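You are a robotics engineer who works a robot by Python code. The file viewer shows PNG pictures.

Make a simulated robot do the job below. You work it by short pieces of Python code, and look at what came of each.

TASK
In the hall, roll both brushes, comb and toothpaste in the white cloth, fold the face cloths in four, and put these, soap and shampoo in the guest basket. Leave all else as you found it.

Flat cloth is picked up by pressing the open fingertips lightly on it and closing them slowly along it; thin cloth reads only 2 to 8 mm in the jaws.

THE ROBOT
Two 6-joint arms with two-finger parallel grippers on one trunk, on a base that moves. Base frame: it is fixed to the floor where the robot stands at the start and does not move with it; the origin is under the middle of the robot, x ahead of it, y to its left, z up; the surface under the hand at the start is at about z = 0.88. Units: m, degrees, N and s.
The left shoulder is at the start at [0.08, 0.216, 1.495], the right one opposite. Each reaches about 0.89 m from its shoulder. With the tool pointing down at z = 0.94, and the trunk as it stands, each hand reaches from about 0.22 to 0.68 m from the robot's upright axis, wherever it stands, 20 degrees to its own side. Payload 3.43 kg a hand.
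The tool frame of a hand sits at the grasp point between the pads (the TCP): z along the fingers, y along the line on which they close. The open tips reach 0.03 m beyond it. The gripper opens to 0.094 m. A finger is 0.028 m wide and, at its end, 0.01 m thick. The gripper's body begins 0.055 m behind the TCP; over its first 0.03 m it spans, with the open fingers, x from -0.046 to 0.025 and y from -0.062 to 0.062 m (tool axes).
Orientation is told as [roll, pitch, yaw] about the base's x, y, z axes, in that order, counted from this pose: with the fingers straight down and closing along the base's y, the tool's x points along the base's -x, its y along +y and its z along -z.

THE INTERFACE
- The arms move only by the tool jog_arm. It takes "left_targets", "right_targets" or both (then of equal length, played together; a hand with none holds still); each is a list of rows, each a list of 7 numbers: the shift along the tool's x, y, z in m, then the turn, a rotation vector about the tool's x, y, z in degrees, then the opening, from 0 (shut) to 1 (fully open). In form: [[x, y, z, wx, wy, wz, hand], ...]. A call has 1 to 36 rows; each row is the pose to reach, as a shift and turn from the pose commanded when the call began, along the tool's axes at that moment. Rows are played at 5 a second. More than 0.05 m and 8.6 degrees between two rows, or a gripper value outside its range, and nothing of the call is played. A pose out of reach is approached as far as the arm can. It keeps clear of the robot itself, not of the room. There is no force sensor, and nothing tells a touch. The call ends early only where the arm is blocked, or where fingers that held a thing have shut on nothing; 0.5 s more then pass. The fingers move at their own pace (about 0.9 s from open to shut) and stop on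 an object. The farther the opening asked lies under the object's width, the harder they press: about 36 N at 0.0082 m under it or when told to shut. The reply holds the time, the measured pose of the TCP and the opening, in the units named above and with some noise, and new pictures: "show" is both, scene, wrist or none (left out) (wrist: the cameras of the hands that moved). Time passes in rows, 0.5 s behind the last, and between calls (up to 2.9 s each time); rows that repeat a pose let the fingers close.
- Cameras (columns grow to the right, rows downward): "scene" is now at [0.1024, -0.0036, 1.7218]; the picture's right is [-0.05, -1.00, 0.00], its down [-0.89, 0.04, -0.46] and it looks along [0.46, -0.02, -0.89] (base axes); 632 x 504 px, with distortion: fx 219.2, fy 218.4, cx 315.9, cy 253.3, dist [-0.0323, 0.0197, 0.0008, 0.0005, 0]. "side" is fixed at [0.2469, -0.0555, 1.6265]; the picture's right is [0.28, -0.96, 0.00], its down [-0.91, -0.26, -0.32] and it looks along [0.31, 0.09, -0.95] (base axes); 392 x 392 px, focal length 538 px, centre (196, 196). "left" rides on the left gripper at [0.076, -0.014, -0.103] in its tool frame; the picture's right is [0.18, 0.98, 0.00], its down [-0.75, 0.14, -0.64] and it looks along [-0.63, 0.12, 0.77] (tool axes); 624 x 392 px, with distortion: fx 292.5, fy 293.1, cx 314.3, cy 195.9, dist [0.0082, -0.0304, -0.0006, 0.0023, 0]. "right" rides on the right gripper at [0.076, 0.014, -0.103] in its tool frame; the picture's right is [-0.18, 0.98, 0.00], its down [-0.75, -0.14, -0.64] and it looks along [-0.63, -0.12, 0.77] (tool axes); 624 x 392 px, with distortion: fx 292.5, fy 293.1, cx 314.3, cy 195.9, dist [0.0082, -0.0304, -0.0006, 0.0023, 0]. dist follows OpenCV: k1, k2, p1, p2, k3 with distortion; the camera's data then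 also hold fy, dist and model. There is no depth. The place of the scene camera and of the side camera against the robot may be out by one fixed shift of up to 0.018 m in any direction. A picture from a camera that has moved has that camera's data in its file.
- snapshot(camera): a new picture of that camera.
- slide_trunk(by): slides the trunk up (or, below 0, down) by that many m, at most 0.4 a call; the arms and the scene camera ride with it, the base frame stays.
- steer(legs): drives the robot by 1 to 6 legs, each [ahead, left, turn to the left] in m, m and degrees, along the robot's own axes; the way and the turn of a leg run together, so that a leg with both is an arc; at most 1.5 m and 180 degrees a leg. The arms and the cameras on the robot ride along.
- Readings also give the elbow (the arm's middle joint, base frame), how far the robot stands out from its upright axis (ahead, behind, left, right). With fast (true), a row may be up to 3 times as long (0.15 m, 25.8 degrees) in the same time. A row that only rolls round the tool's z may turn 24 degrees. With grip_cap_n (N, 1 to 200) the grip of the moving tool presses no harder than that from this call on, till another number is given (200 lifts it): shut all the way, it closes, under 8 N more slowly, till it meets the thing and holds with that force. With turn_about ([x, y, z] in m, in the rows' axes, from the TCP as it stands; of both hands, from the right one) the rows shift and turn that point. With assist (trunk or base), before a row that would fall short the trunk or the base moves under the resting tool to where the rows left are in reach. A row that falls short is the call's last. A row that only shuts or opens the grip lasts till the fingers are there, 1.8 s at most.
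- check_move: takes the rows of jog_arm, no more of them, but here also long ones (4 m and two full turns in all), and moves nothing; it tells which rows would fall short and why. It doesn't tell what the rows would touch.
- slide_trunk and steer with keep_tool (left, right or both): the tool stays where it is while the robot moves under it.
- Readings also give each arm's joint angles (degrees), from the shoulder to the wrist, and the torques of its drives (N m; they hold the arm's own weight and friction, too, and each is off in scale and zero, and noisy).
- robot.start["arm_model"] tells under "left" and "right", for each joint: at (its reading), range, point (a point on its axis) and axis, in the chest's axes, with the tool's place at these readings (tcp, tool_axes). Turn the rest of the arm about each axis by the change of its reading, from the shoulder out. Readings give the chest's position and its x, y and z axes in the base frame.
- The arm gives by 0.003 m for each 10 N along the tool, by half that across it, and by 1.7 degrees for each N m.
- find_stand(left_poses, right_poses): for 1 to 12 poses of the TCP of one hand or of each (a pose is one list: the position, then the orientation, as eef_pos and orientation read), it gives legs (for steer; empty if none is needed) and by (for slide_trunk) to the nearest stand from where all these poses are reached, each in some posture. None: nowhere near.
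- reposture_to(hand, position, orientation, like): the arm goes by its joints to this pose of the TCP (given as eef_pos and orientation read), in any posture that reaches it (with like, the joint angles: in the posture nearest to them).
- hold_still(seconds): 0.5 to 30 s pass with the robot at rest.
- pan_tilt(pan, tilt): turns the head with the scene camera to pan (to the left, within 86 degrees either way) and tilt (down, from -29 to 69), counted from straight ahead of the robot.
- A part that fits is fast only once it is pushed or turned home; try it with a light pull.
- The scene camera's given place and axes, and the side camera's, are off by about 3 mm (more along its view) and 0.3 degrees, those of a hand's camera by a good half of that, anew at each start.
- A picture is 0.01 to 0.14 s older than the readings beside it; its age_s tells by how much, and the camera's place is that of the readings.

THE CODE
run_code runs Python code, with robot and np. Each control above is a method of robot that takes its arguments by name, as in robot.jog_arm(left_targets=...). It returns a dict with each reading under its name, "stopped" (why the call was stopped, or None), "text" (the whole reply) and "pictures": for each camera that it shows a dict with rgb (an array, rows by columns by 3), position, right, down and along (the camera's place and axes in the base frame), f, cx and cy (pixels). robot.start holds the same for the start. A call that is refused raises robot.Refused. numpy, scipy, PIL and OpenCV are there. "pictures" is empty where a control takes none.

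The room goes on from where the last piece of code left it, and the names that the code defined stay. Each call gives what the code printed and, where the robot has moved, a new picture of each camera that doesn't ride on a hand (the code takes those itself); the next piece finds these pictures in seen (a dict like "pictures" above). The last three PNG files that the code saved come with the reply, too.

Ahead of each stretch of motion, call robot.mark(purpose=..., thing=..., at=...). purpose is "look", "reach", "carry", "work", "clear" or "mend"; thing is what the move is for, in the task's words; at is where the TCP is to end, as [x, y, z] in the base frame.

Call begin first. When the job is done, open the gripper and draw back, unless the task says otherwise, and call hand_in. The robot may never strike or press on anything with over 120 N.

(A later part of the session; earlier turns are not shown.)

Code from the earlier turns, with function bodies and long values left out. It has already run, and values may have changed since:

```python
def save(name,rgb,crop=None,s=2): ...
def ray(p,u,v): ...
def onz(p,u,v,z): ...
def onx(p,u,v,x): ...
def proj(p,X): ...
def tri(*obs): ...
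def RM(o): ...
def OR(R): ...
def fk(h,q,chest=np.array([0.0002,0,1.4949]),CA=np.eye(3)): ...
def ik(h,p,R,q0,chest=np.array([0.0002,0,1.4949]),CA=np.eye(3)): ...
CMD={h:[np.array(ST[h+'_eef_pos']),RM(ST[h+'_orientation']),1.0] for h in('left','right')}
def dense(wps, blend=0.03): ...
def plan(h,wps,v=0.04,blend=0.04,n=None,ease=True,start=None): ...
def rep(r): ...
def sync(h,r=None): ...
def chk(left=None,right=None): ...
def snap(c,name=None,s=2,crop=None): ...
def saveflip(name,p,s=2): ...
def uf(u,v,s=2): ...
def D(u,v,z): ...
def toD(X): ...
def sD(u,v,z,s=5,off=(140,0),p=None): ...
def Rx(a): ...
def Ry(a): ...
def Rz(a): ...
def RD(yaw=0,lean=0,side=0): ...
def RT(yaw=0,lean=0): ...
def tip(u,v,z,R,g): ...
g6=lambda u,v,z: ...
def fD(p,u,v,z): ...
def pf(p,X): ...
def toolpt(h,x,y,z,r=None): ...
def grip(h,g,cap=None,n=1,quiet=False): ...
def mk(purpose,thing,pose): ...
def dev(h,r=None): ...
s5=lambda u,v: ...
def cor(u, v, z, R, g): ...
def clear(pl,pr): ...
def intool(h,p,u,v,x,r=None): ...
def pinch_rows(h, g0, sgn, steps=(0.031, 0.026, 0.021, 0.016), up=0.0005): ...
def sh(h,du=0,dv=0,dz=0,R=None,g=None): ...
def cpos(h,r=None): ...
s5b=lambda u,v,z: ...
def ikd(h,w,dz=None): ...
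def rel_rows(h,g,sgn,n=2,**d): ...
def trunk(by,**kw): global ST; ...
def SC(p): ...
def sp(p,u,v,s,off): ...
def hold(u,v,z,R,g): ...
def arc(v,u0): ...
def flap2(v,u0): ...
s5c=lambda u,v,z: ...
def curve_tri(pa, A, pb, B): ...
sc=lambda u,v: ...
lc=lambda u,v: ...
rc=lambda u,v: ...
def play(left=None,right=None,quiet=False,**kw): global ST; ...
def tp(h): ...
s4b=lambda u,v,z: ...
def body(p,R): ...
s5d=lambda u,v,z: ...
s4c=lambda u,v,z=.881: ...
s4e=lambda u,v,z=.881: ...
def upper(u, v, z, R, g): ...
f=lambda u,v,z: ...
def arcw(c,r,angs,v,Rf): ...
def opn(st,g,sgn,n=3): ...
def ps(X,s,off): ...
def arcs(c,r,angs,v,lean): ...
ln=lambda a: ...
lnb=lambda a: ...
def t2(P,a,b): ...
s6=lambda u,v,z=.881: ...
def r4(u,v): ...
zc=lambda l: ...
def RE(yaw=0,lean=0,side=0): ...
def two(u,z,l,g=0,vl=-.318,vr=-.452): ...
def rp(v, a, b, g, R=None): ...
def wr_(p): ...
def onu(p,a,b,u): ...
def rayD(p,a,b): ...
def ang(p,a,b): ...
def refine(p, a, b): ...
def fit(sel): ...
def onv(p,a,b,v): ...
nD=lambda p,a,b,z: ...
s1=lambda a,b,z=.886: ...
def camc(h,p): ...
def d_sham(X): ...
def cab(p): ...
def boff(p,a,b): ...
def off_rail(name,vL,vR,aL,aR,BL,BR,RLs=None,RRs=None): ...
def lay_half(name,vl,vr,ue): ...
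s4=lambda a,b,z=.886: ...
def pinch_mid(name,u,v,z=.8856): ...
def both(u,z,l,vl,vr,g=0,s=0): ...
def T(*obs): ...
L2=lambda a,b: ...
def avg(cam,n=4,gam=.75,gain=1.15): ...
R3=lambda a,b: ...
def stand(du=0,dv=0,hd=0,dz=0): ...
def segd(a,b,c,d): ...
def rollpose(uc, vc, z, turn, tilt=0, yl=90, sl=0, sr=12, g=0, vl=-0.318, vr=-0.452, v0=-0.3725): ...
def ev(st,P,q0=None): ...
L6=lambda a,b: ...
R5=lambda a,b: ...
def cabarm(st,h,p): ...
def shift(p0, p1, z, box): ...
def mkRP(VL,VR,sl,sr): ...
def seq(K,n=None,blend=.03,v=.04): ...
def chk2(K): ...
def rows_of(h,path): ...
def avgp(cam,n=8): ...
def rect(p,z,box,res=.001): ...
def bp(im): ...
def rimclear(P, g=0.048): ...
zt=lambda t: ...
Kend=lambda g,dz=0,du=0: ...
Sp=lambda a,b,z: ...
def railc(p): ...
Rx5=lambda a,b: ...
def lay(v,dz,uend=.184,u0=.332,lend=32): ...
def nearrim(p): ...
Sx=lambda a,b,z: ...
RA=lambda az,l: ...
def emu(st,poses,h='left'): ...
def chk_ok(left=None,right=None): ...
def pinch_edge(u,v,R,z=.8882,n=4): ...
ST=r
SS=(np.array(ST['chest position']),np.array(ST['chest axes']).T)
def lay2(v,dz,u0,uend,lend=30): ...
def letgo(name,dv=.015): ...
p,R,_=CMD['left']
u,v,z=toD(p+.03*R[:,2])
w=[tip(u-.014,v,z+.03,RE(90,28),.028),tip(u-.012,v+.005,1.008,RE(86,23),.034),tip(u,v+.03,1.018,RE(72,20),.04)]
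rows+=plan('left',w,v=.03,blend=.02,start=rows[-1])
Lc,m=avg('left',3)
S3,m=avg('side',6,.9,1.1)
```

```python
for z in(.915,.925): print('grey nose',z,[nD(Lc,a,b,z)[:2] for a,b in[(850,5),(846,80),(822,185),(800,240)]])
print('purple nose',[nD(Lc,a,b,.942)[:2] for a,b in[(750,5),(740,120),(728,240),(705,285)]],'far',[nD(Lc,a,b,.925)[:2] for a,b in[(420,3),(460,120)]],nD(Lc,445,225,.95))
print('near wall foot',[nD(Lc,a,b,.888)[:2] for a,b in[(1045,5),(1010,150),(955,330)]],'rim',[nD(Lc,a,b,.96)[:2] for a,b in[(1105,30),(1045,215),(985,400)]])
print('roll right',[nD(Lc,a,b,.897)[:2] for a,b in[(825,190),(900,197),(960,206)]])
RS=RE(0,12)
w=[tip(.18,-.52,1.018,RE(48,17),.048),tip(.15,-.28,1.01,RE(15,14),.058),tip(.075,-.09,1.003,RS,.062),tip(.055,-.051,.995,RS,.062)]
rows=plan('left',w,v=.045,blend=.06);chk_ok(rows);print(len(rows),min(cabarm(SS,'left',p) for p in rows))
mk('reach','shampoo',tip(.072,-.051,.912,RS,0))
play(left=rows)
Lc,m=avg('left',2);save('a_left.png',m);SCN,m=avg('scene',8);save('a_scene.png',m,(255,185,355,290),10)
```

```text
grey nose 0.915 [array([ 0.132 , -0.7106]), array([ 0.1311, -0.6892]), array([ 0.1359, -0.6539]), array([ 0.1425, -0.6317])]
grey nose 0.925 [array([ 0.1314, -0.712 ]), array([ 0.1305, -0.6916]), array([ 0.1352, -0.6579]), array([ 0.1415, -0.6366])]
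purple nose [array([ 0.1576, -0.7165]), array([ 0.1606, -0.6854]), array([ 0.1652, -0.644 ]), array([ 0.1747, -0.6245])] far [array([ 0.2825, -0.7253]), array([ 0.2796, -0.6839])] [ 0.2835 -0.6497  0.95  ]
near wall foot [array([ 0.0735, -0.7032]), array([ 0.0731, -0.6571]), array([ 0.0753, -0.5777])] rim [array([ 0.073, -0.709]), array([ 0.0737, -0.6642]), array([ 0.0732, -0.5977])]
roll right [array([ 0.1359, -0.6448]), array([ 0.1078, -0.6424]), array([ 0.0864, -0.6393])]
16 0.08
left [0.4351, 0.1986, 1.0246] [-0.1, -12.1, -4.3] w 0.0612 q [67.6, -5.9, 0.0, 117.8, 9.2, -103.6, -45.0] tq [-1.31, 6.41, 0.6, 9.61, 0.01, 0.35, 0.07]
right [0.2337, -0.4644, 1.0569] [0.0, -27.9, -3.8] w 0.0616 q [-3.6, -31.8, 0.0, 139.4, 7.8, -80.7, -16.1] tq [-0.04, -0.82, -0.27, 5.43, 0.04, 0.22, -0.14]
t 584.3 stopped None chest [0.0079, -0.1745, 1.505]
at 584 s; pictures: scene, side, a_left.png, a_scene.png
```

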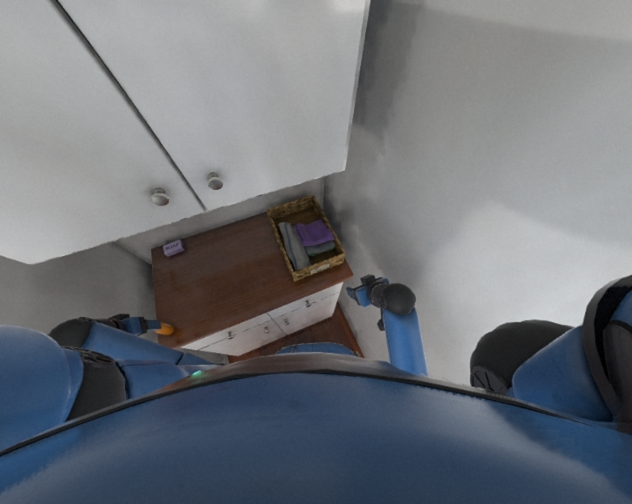

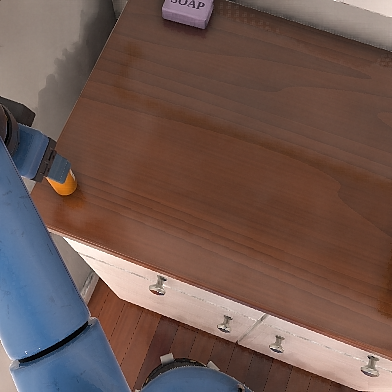

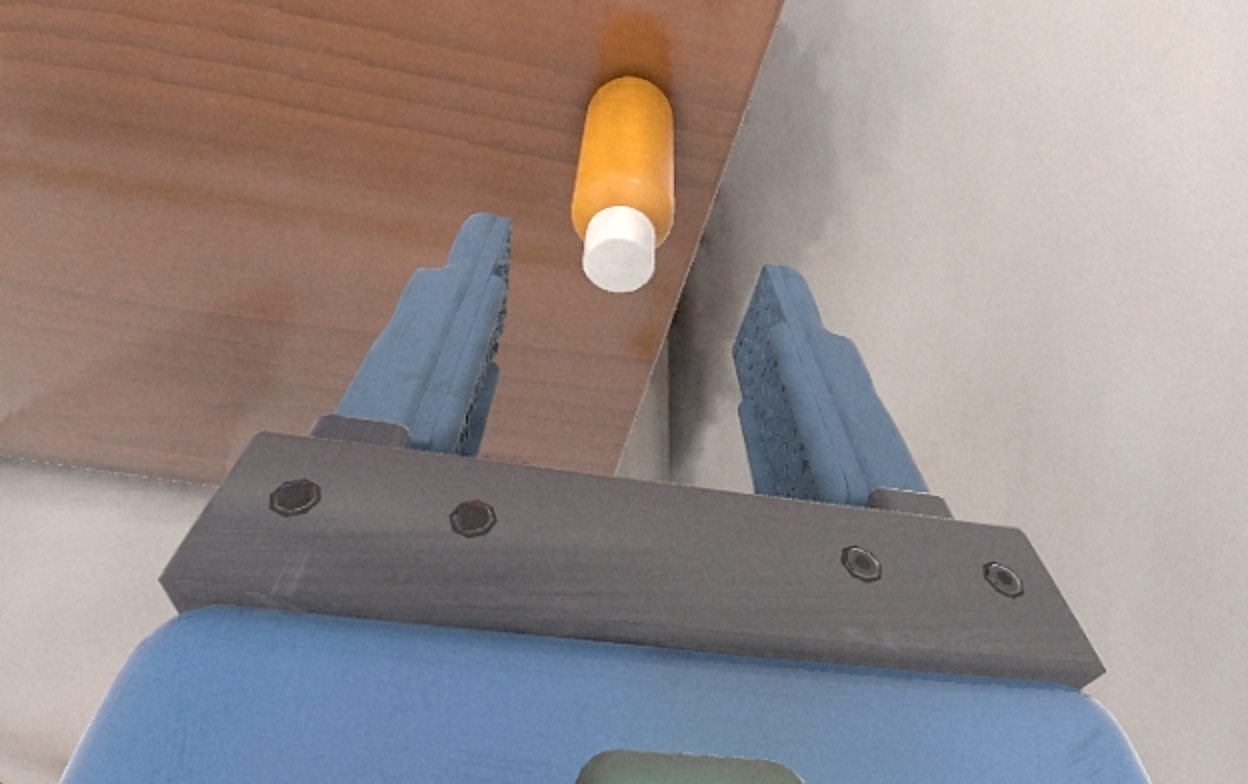

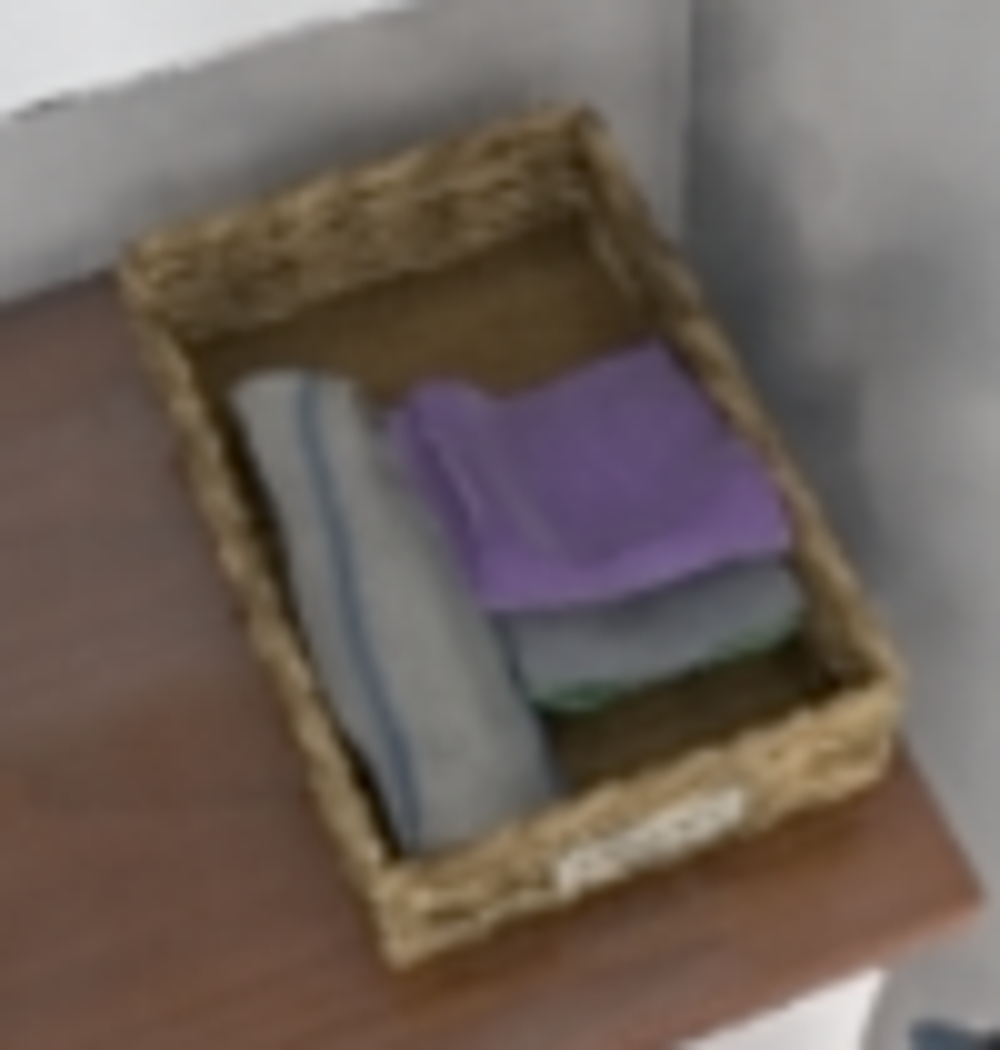

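```python
print('cap top',T(L2(619,263),sp(S3,308,255,12,(25,140))), nD(Lc,619,263,.974))
print('foot near',nD(Lc,633,76,.882),'sides',nD(Lc,573,210,.945),nD(Lc,675,205,.945),nD(Lc,588,112,.885),nD(Lc,673,115,.885))
```

```text
cap top (array([ 0.065, -0.053,  0.973]), [0.0015, 0.0015]) [ 0.063  -0.0548  0.974 ]
foot near [ 0.051  -0.0564  0.882 ] sides [ 0.0685 -0.0706  0.945 ] [ 0.0599 -0.0386  0.945 ] [ 0.0662 -0.0711  0.885 ] [ 0.0608 -0.0388  0.885 ]
at 584 s; pictures: none, as the robot has not moved
```

```python
g0=tip(.069,-.0545,.912,RS,.058)
rows=plan('left',[tip(.058,-.0545,.965,RS,.06),g0],v=.025,blend=.02)+[tip(.069,-.0545,.912,RS,g) for g in(.046,.036,.02,.02,.02)]
chk_ok(rows);play(left=rows,grip_cap_n=10);print(dev('left'))
Lc=snap('left','a_left.png')
```

```text
left [0.4488, 0.1943, 0.9411] [-0.1, -12.0, -4.2] w 0.0363 q [65.2, -6.4, 0.0, 103.2, 8.6, -88.5, -45.0] tq [-0.66, 6.36, 0.63, 9.37, 0.14, 0.25, 0.04]
right [0.2336, -0.4643, 1.0569] [0.0, -28.0, -3.8] w 0.0616 q [-3.6, -31.8, 0.0, 139.4, 7.8, -80.7, -16.1] tq [0.06, -0.88, -0.36, 5.42, 0.05, 0.25, -0.15]
t 588.2 stopped None chest [0.0077, -0.1743, 1.505]
(array([-0.6491, -0.6982, -0.2444]), array([-0.1,  0. ,  0.1]))
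at 588 s; pictures: scene, side, a_left.png
```

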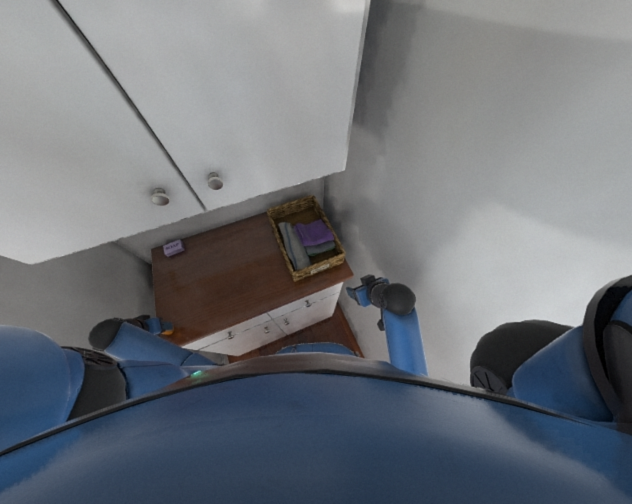

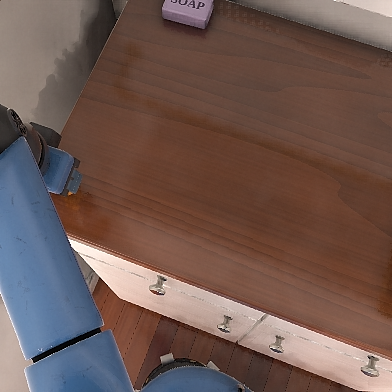

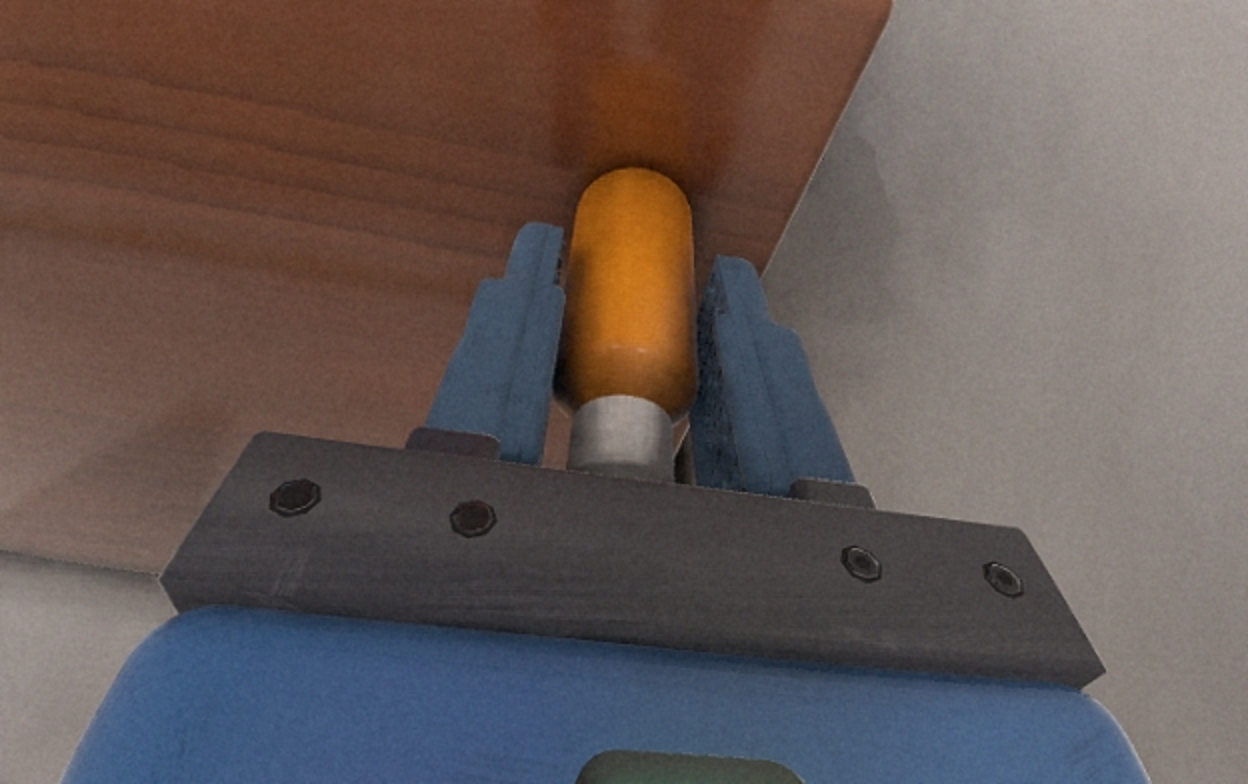

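```python
r=robot.snapshot(camera='left');print({k:v for k,v in r.items() if 'width' in k or k=='time_s'}); print(r['text'][:400])
Lc,m=avg('left',4);save('a_left.png',m,(220,70,420,260),5)
```

```text
{}
taken
at 588 s; pictures: a_left.png
```

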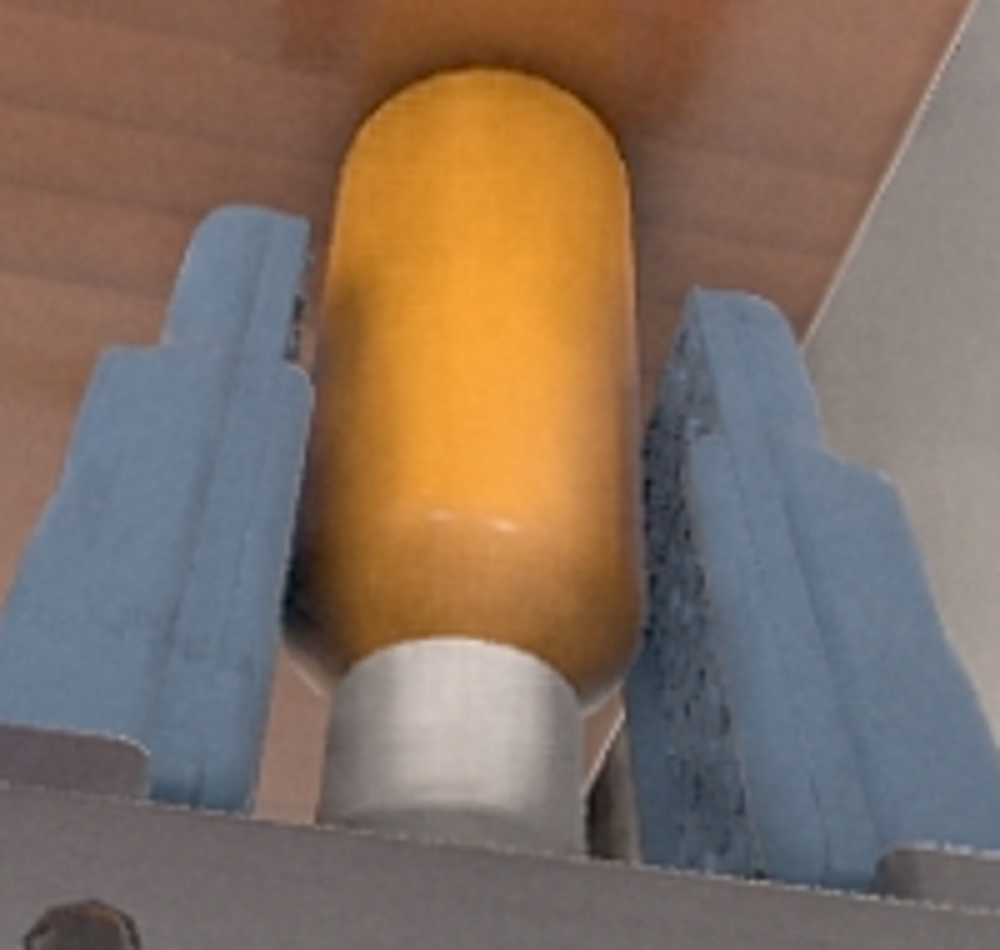

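```python
grip('left',0,cap=10,n=1)
Lc,m=avg('left',3);save('a_left.png',m,(220,70,420,260),5)
```

```text
left [0.4488, 0.1943, 0.9411] [-0.1, -12.0, -4.2] w 0.0363 q [65.2, -6.4, 0.0, 103.2, 8.6, -88.5, -45.0] tq [-0.88, 6.52, 0.63, 9.42, 0.12, 0.27, 0.03]
right [0.2336, -0.4643, 1.0569] [0.0, -28.0, -3.8] w 0.0616 q [-3.6, -31.8, 0.0, 139.4, 7.8, -80.7, -16.1] tq [0.06, -0.67, -0.24, 5.42, 0.04, 0.24, -0.14]
t 588.6 stopped None chest [0.0077, -0.1743, 1.505]
at 589 s; pictures: scene, side, a_left.png
```

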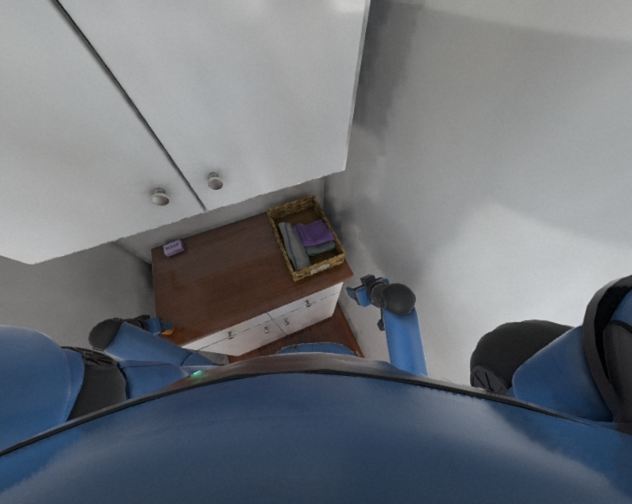

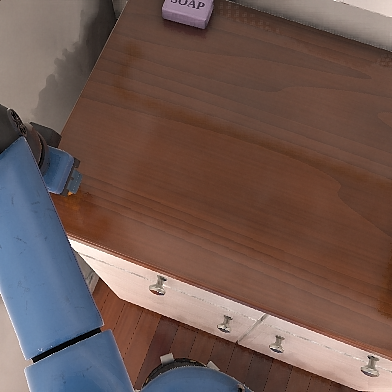

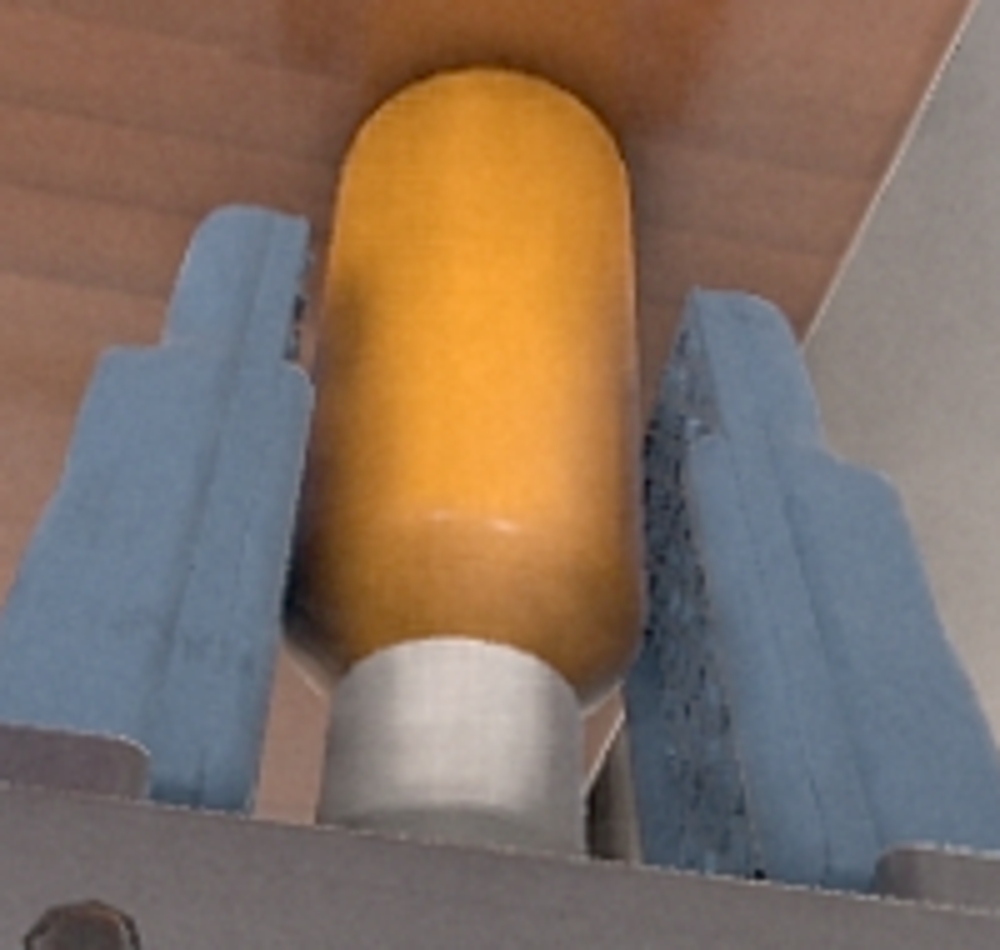

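```python
w=[tip(.07,-.056,.93,RS,0),tip(.10,-.13,.95,RS,0),tip(.16,-.30,.98,RS,0),tip(.15,-.47,1.008,RS,0)]
rows=plan('left',w,v=.04,blend=.05);chk_ok(rows)
mk('carry','shampoo',tip(.107,-.705,.921,RS,0))
play(left=rows[:3],quiet=True);print(ST['left_width']);assert ST['left_width']>.03
play(left=rows[3:])
Lc,m=avg('left',6,.65,1.15);save('a_left.png',m);save('a_zoom.png',m,(0,20,270,220),5)
```

```text
0.0363
left [0.4982, -0.2262, 1.0373] [0.2, -11.9, -4.3] w 0.0363 q [-12.7, 2.4, 0.0, 111.2, -6.7, -103.6, 30.3] tq [-0.09, 9.13, 0.54, 10.03, -0.12, 0.43, 0.0]
right [0.2337, -0.4641, 1.057] [0.0, -27.9, -3.8] w 0.0616 q [-3.6, -31.8, 0.0, 139.4, 7.8, -80.7, -16.1] tq [0.17, -0.92, -0.4, 5.47, 0.04, 0.25, -0.14]
t 592.4 stopped None chest [0.0079, -0.1741, 1.505]
at 592 s; pictures: scene, side, a_left.png, a_zoom.png
```

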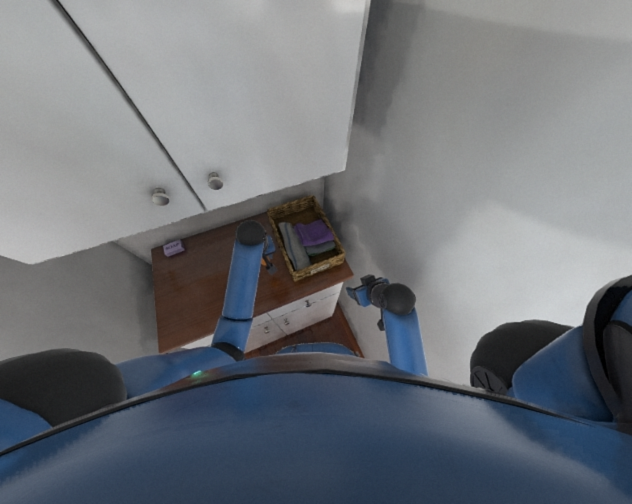

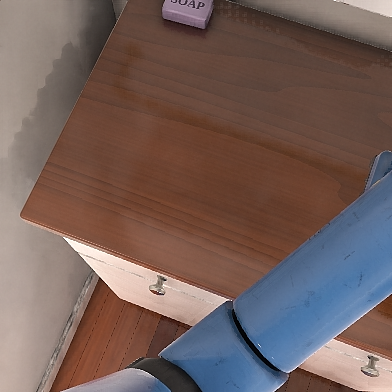

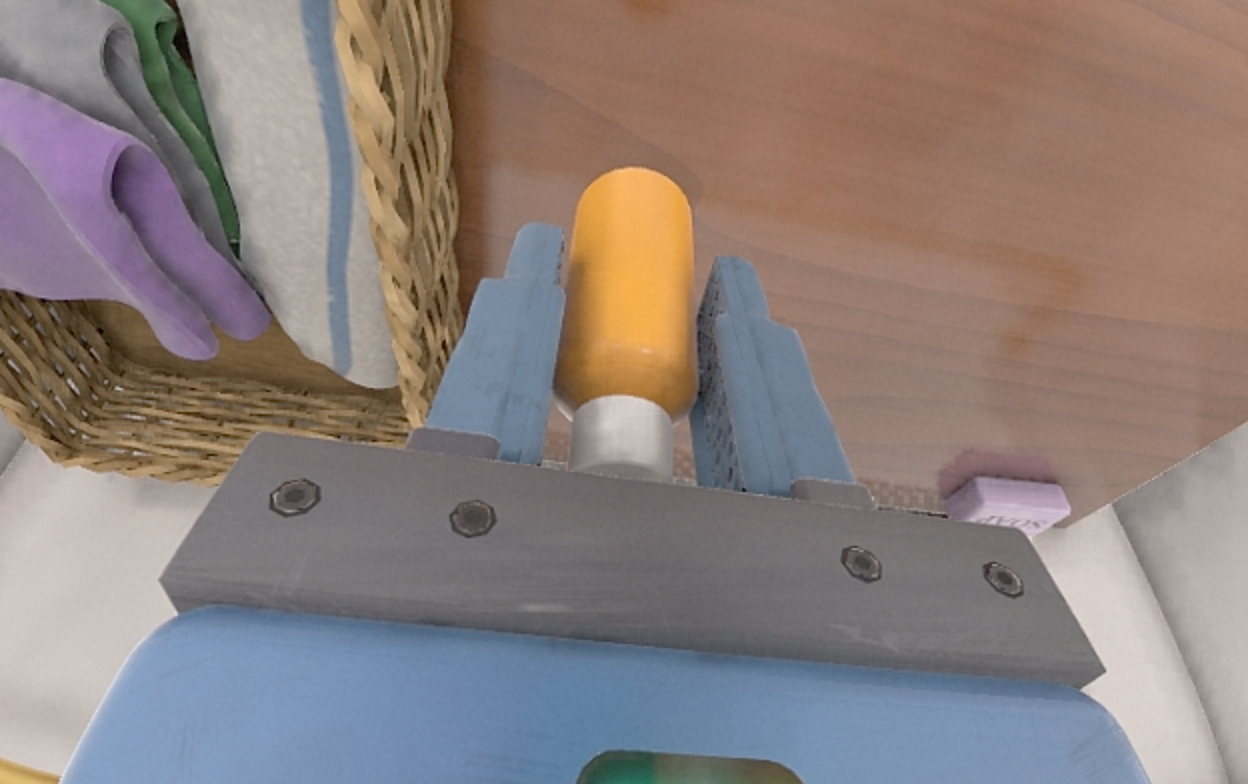

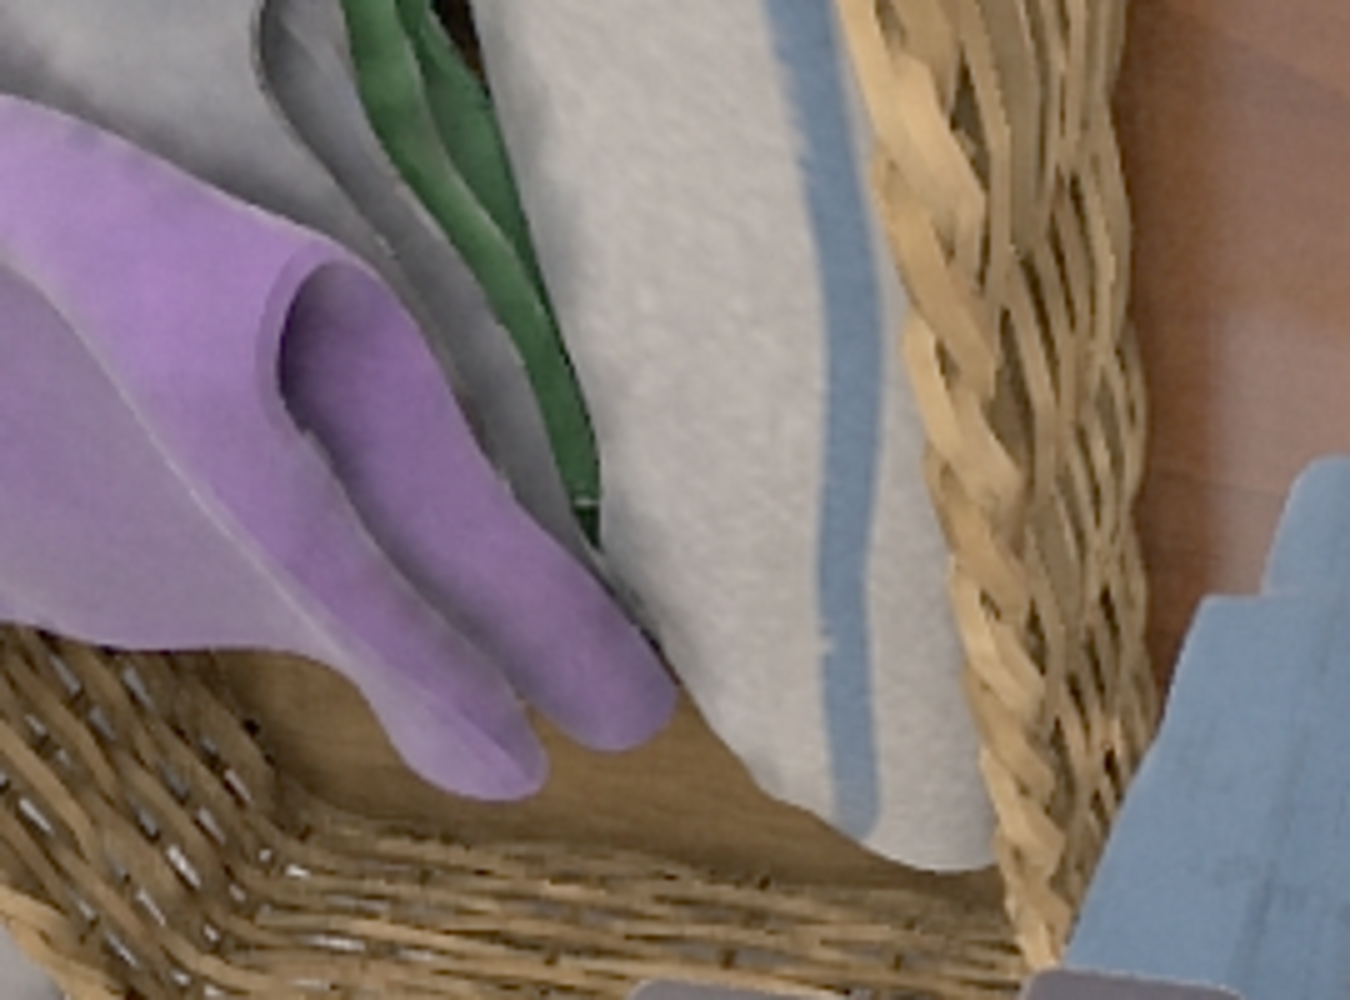

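```python
LA=avgp('left',6);SCN=avgp('scene',6)
Sq=lambda a,b:sp(SCN,a,b,10,(255,185))
print('purple far-left top',T(L2(205,352),Sq(430,385)),'nose left',T(L2(122,140),Sq(487,605)))
w=[tip(.135,-.56,1.012,RS,0),tip(.113,-.67,1.012,RS,0),tip(.107,-.705,1.0,RS,0),tip(.107,-.705,.975,RS,0)]
rows=plan('left',w,v=.035,blend=.03);chk_ok(rows);print(min(cabarm(SS,'left',p) for p in rows),clear(rows,[CMD['right']]).min())
play(left=rows[:3],quiet=True);LB=avgp('left',6);save('a_mid.png',np.clip((LB['rgb']/255)**.65*290,0,255))
play(left=rows[3:])
Lc,m=avg('left',4,.65,1.15);save('a_left.png',m)
```

```text
purple far-left top (array([ 0.282, -0.644,  0.952]), [0.0054, 0.0054]) nose left (array([ 0.163, -0.622,  0.966]), [0.003, 0.003])
0.091 0.103
left [0.4375, -0.4567, 1.0044] [0.3, -12.0, -4.3] w 0.0363 q [-39.0, 23.7, 0.0, 75.9, -10.4, -93.6, 57.6] tq [-0.24, 15.93, 0.48, 10.11, -0.23, 0.23, 0.0]
right [0.2338, -0.4639, 1.057] [-0.1, -27.9, -3.8] w 0.0616 q [-3.6, -31.8, 0.0, 139.4, 7.8, -80.7, -16.1] tq [0.08, -0.82, -0.33, 5.25, 0.03, 0.25, -0.13]
t 595.2 stopped None chest [0.008, -0.1738, 1.505]
at 595 s; pictures: scene, side, a_mid.png, a_left.png
```

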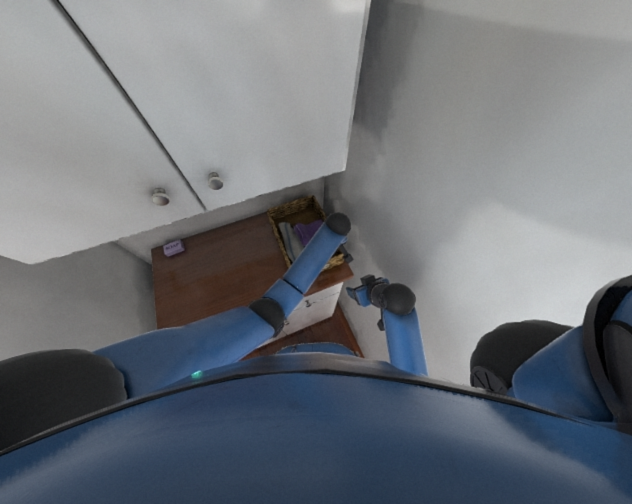

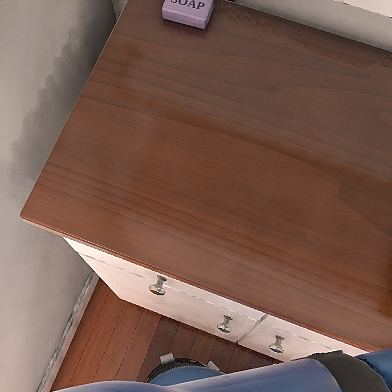

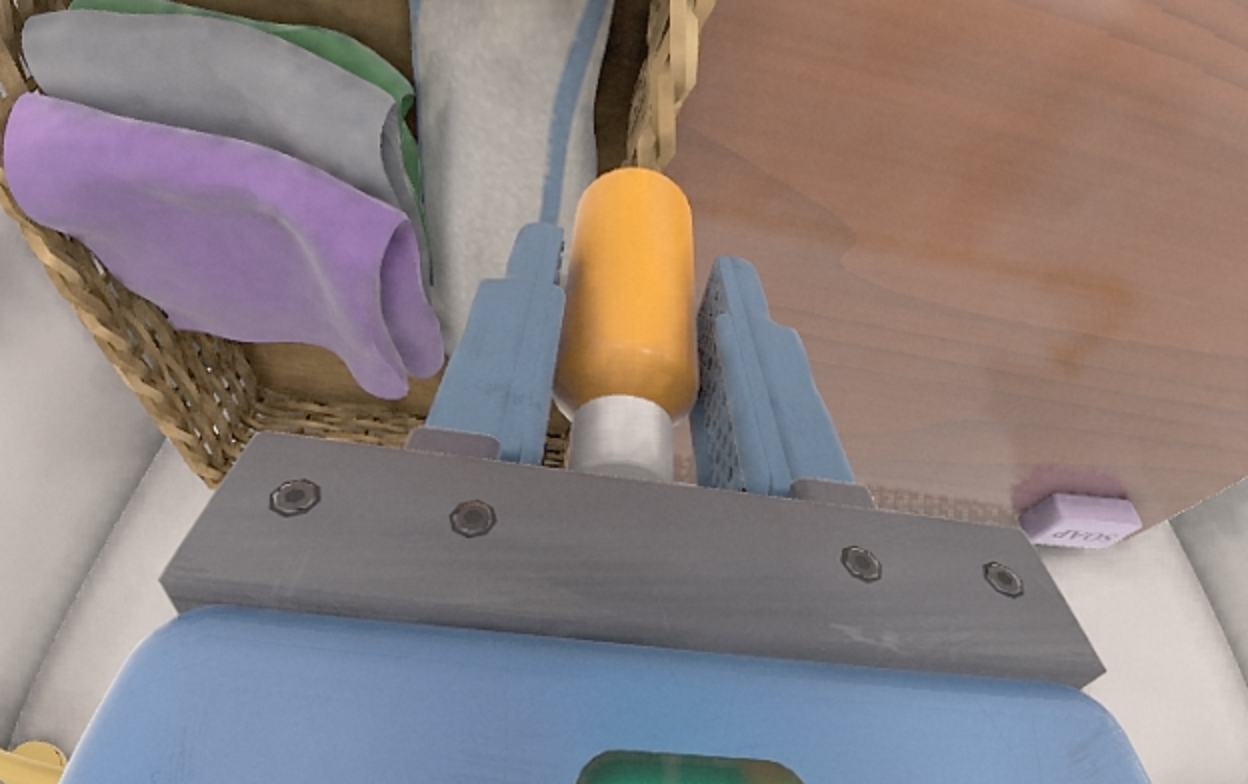

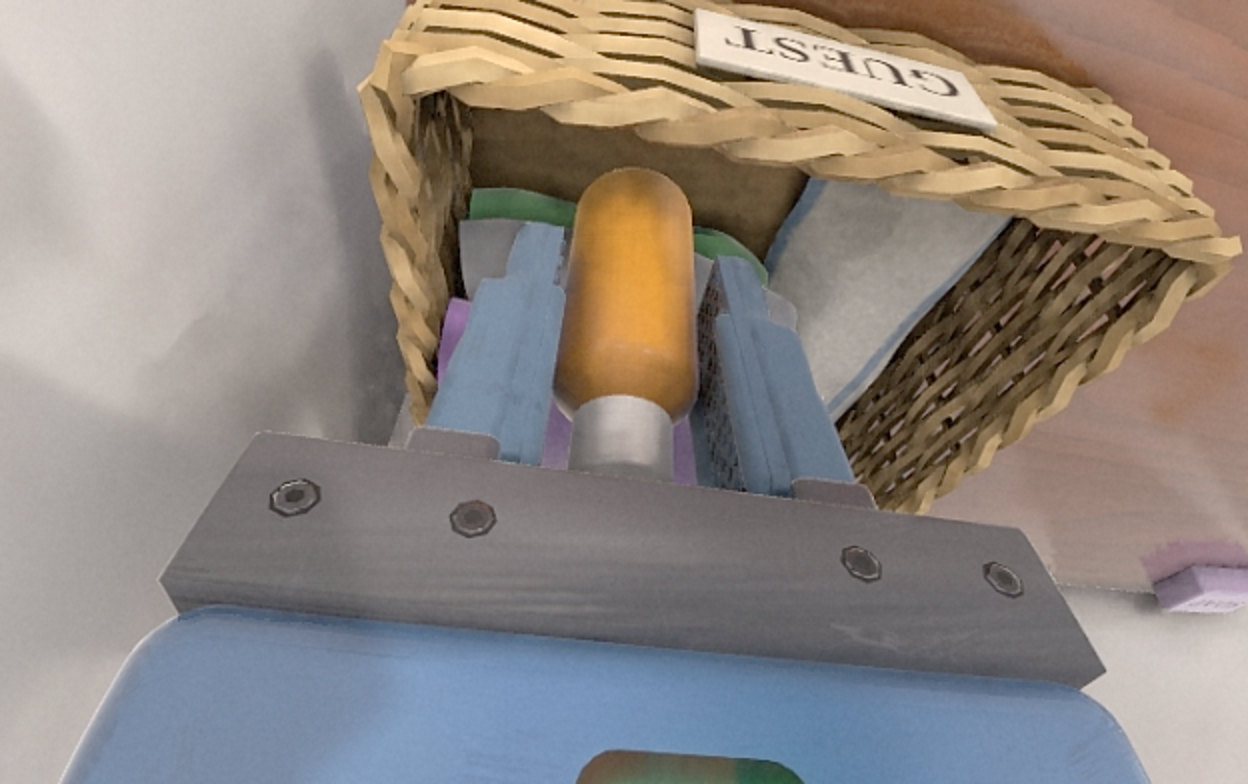

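```python
B2=lambda a,b:(LB,a/2-.25,b/2-.25);A2=lambda a,b:(LA,a/2-.25,b/2-.25)
print('grey nose right',T(B2(28,20),L2(462,221)),'purple nose right',T(B2(22,96),L2(452,299)))
print('grey nose left',T(B2(398,100),A2(120,18)),'purple nose left',T(B2(403,213),A2(133,137)),'purple far-left',T(B2(398,398),A2(203,358)),T(B2(428,378),A2(245,338)))
print('green nose',[nD(Lc,a,b,.895) for a,b in[(472,190),(520,189),(575,205),(700,228),(760,260)]])
print('grey nose',[nD(Lc,a,b,.915) for a,b in[(462,221),(520,220),(700,255)]],[nD(LB,a,b,.92) for a,b in[(100,10),(220,20),(320,60)]])
print('near rim inner',[nD(Lc,a,b,.96) for a,b in[(500,108),(640,135),(780,165)]])
```

```text
grey nose right (array([ 0.132, -0.759,  0.926]), [0.001, 0.001]) purple nose right (array([ 0.153, -0.76 ,  0.941]), [0.0003, 0.0003])
grey nose left (array([ 0.14 , -0.635,  0.931]), [0.0003, 0.0003]) purple nose left (array([ 0.169, -0.631,  0.951]), [0.0004, 0.0004]) purple far-left (array([ 0.275, -0.644,  0.956]), [0.0003, 0.0003]) (array([ 0.278, -0.634,  0.938]), [0.0004, 0.0004])
green nose [array([ 0.1399, -0.762 ,  0.895 ]), array([ 0.1358, -0.7442,  0.895 ]), array([ 0.1385, -0.7232,  0.895 ]), array([ 0.1388, -0.6739,  0.895 ]), array([ 0.1488, -0.6456,  0.895 ])]
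grey nose [array([ 0.1392, -0.7615,  0.915 ]), array([ 0.1346, -0.7413,  0.915 ]), array([ 0.1362, -0.6755,  0.915 ])] [array([ 0.1309, -0.7352,  0.92  ]), array([ 0.1289, -0.6938,  0.92  ]), array([ 0.1365, -0.6631,  0.92  ])]
near rim inner [array([ 0.0722, -0.7413,  0.96  ]), array([ 0.0722, -0.7097,  0.96  ]), array([ 0.0728, -0.676 ,  0.96  ])]
at 595 s; pictures: none, as the robot has not moved
```

```python
e=tip(.1065,-.705,.9203,RS,0)
rows=plan('left',[e],n=6);chk_ok(rows);play(left=rows,quiet=True);print(dev('left'),ST['left_width'])
Lc=snap('left','a_left0.png')
mk('clear','shampoo',tip(.1065,-.705,1.0,RS,0))
rows=[tip(.1065,-.705,.9203,RS,g) for g in(.04,.048,.056,.056)]
rows+=plan('left',[tip(.1055,-.705,1.0,RS,.056)],n=5,start=rows[-1]);chk_ok(rows);play(left=rows)
Lc,m=avg('left',3,.65,1.15);save('a_left.png',m)
```

```text
(array([-1.0523, -0.9485,  0.0556]), array([ 0.3, -0. ,  0.1])) 0.0363
left [0.4361, -0.4572, 1.0301] [-0.1, -11.9, -4.2] w 0.0562 q [-39.0, 23.9, 0.0, 80.3, -10.2, -97.8, 56.9] tq [-0.75, 16.39, 0.57, 9.19, -0.36, 0.17, 0.04]
right [0.2337, -0.4643, 1.0569] [0.0, -27.9, -3.8] w 0.0616 q [-3.6, -31.8, 0.0, 139.4, 7.8, -80.7, -16.1] tq [0.05, -0.9, -0.32, 5.47, 0.03, 0.24, -0.13]
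t 599.2 stopped None chest [0.0078, -0.1745, 1.505]
at 599 s; pictures: scene, side, a_left0.png, a_left.png
```

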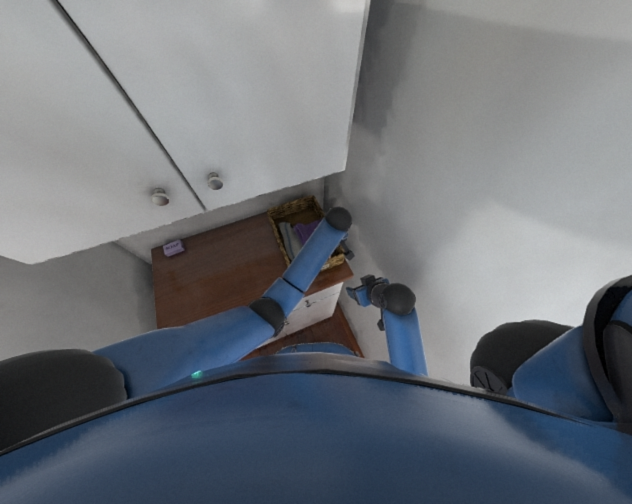

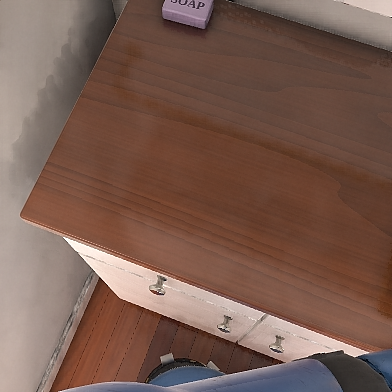

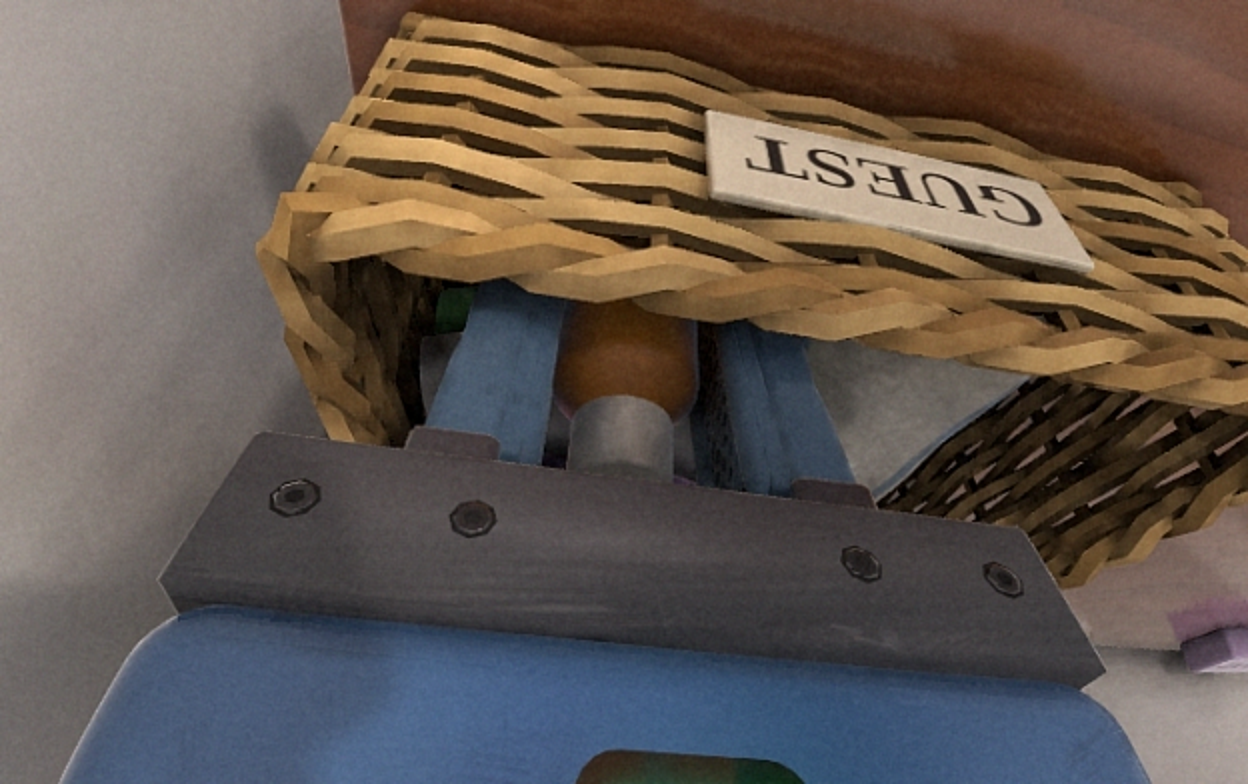

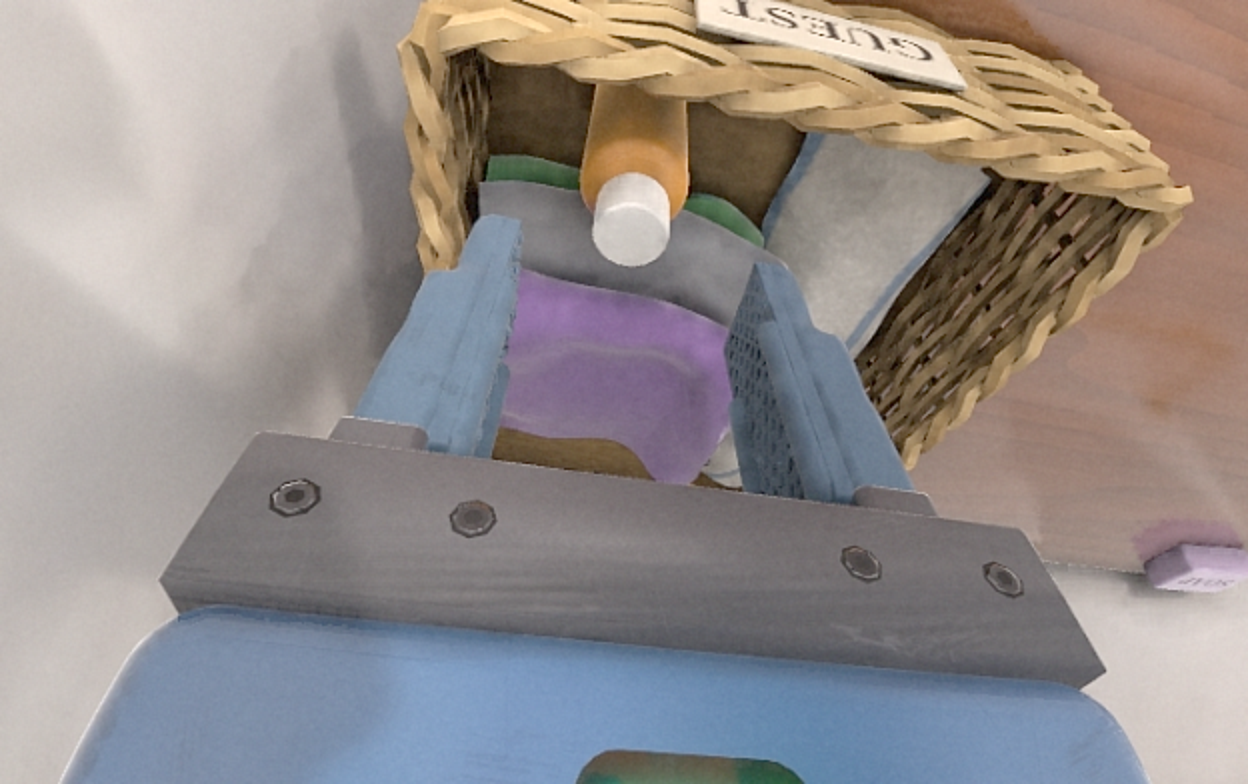

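```python
RSO=lambda l,az=2.6:Rz(az)@RE(0,l)
w=[tip(.125,-.68,1.018,RE(0,15),.06),tip(.19,-.50,1.03,RE(0,24),.075),tip(.29,-.22,1.04,RSO(32),.09),tip(.325,-.124,1.04,RSO(34),.094)]
rows=plan('left',w,v=.046,blend=.05);chk_ok(rows);print(len(rows),min(cabarm(SS,'left',p) for p in rows),min(railc(p) for p in rows))
SL=(SS[0]+[0,0,-.115],SS[1])
KS=[tip(.325,-.124,.925,RSO(34),.094),tip(.422,-.12,.891,RSO(32),.094),tip(.39,-.14,.94,RSO(32),0),tip(.33,-.40,.99,RSO(33),0),tip(.335,-.55,1.0,RSO(33,0),0),tip(.355,-.69,.99,RSO(32,0),0),tip(.362,-.70,.899,RSO(32,0),0)]
print([ev(SL,(k,CMD['right']))[0][0] for k in KS]);print(robot.check_move(left_targets=rows_of('left',emu(SL,KS)))['text'][:300])
print([cabarm(SL,'left',k) for k in KS],[railc(k) for k in KS])
```

```text
15 0.056 0.023
[(np.True_, 37, 98, -78, -17), (np.True_, 49, 69, -66, -15), (np.True_, 37, 86, -77, -13), (np.True_, 25, 106, -90, 16), (np.True_, 25, 91, -89, 29), (np.True_, 36, 58, -79, 43), (np.True_, 30, 31, -59, 52)]
every row is in reach
[0.175, 0.205, 0.155, 0.108, 0.098, 0.106, 0.16] [0.083, 0.04, 0.024, 0.042, 0.033, 0.019, 0.062]
at 599 s; pictures: scene, side
```

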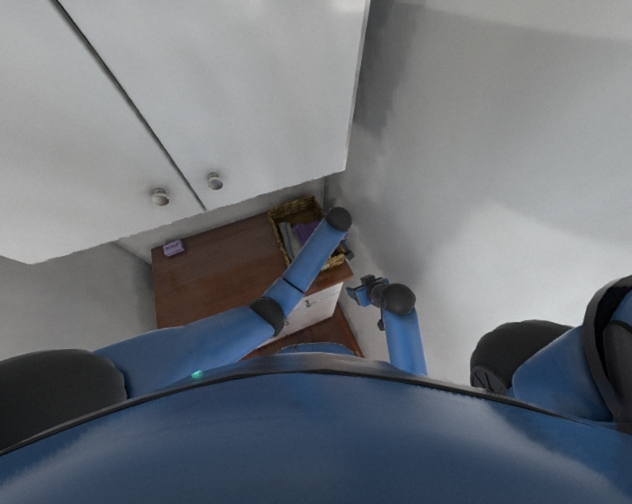

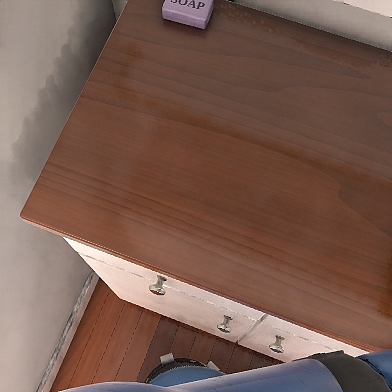

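```python
w=[tip(.125,-.68,1.018,RE(0,15),.06),tip(.19,-.50,1.026,RE(0,25),.075),tip(.285,-.22,1.033,RSO(33),.09),tip(.318,-.124,1.035,RSO(34),.094)]
rows=plan('left',w,v=.046,blend=.05);chk_ok(rows);print(len(rows),min(cabarm(SS,'left',p) for p in rows),min(railc(p) for p in rows))
mk('reach','soap',tip(.422,-.12,.891,RSO(33),0))
play(left=rows,quiet=True)
trunk(-.115);print(ST['stands out'],tp('left'),tp('right'))
Lc,m=avg('left',3);save('a_left.png',m);SCN,m=avg('scene',6);save('a_scene.png',m,(250,160,370,290),8)
```

```text
15 0.065 0.031
left [0.6815, 0.1065, 0.9452] [0.1, -33.9, -1.9] w 0.0932 q [40.8, 11.0, 0.0, 99.1, 10.4, -77.8, -17.9] tq [-0.75, 12.01, 0.66, 9.64, 0.19, 0.8, 0.01]
right [0.2338, -0.4641, 0.9423] [0.0, -28.0, -3.8] w 0.0616 q [-3.7, -31.8, 0.0, 139.4, 7.8, -80.7, -16.0] tq [0.13, -1.27, -0.25, 5.28, 0.07, 0.29, -0.17]
t 604.6 stopped None chest [0.0077, -0.1743, 1.3901]
(array([-0.4998, -0.5425,  0.2289]), array([ 0.1,  0.1, -0.1])) (array([-0.015 ,  0.1994,  0.3   ]), array([-0. , -0.1,  0. ]))
[0.55, 0.38, 0.59, 0.35] [ 0.318  -0.124   0.9201] [-0.0889 -0.7279  0.9155]
at 605 s; pictures: scene, side, a_left.png, a_scene.png
```

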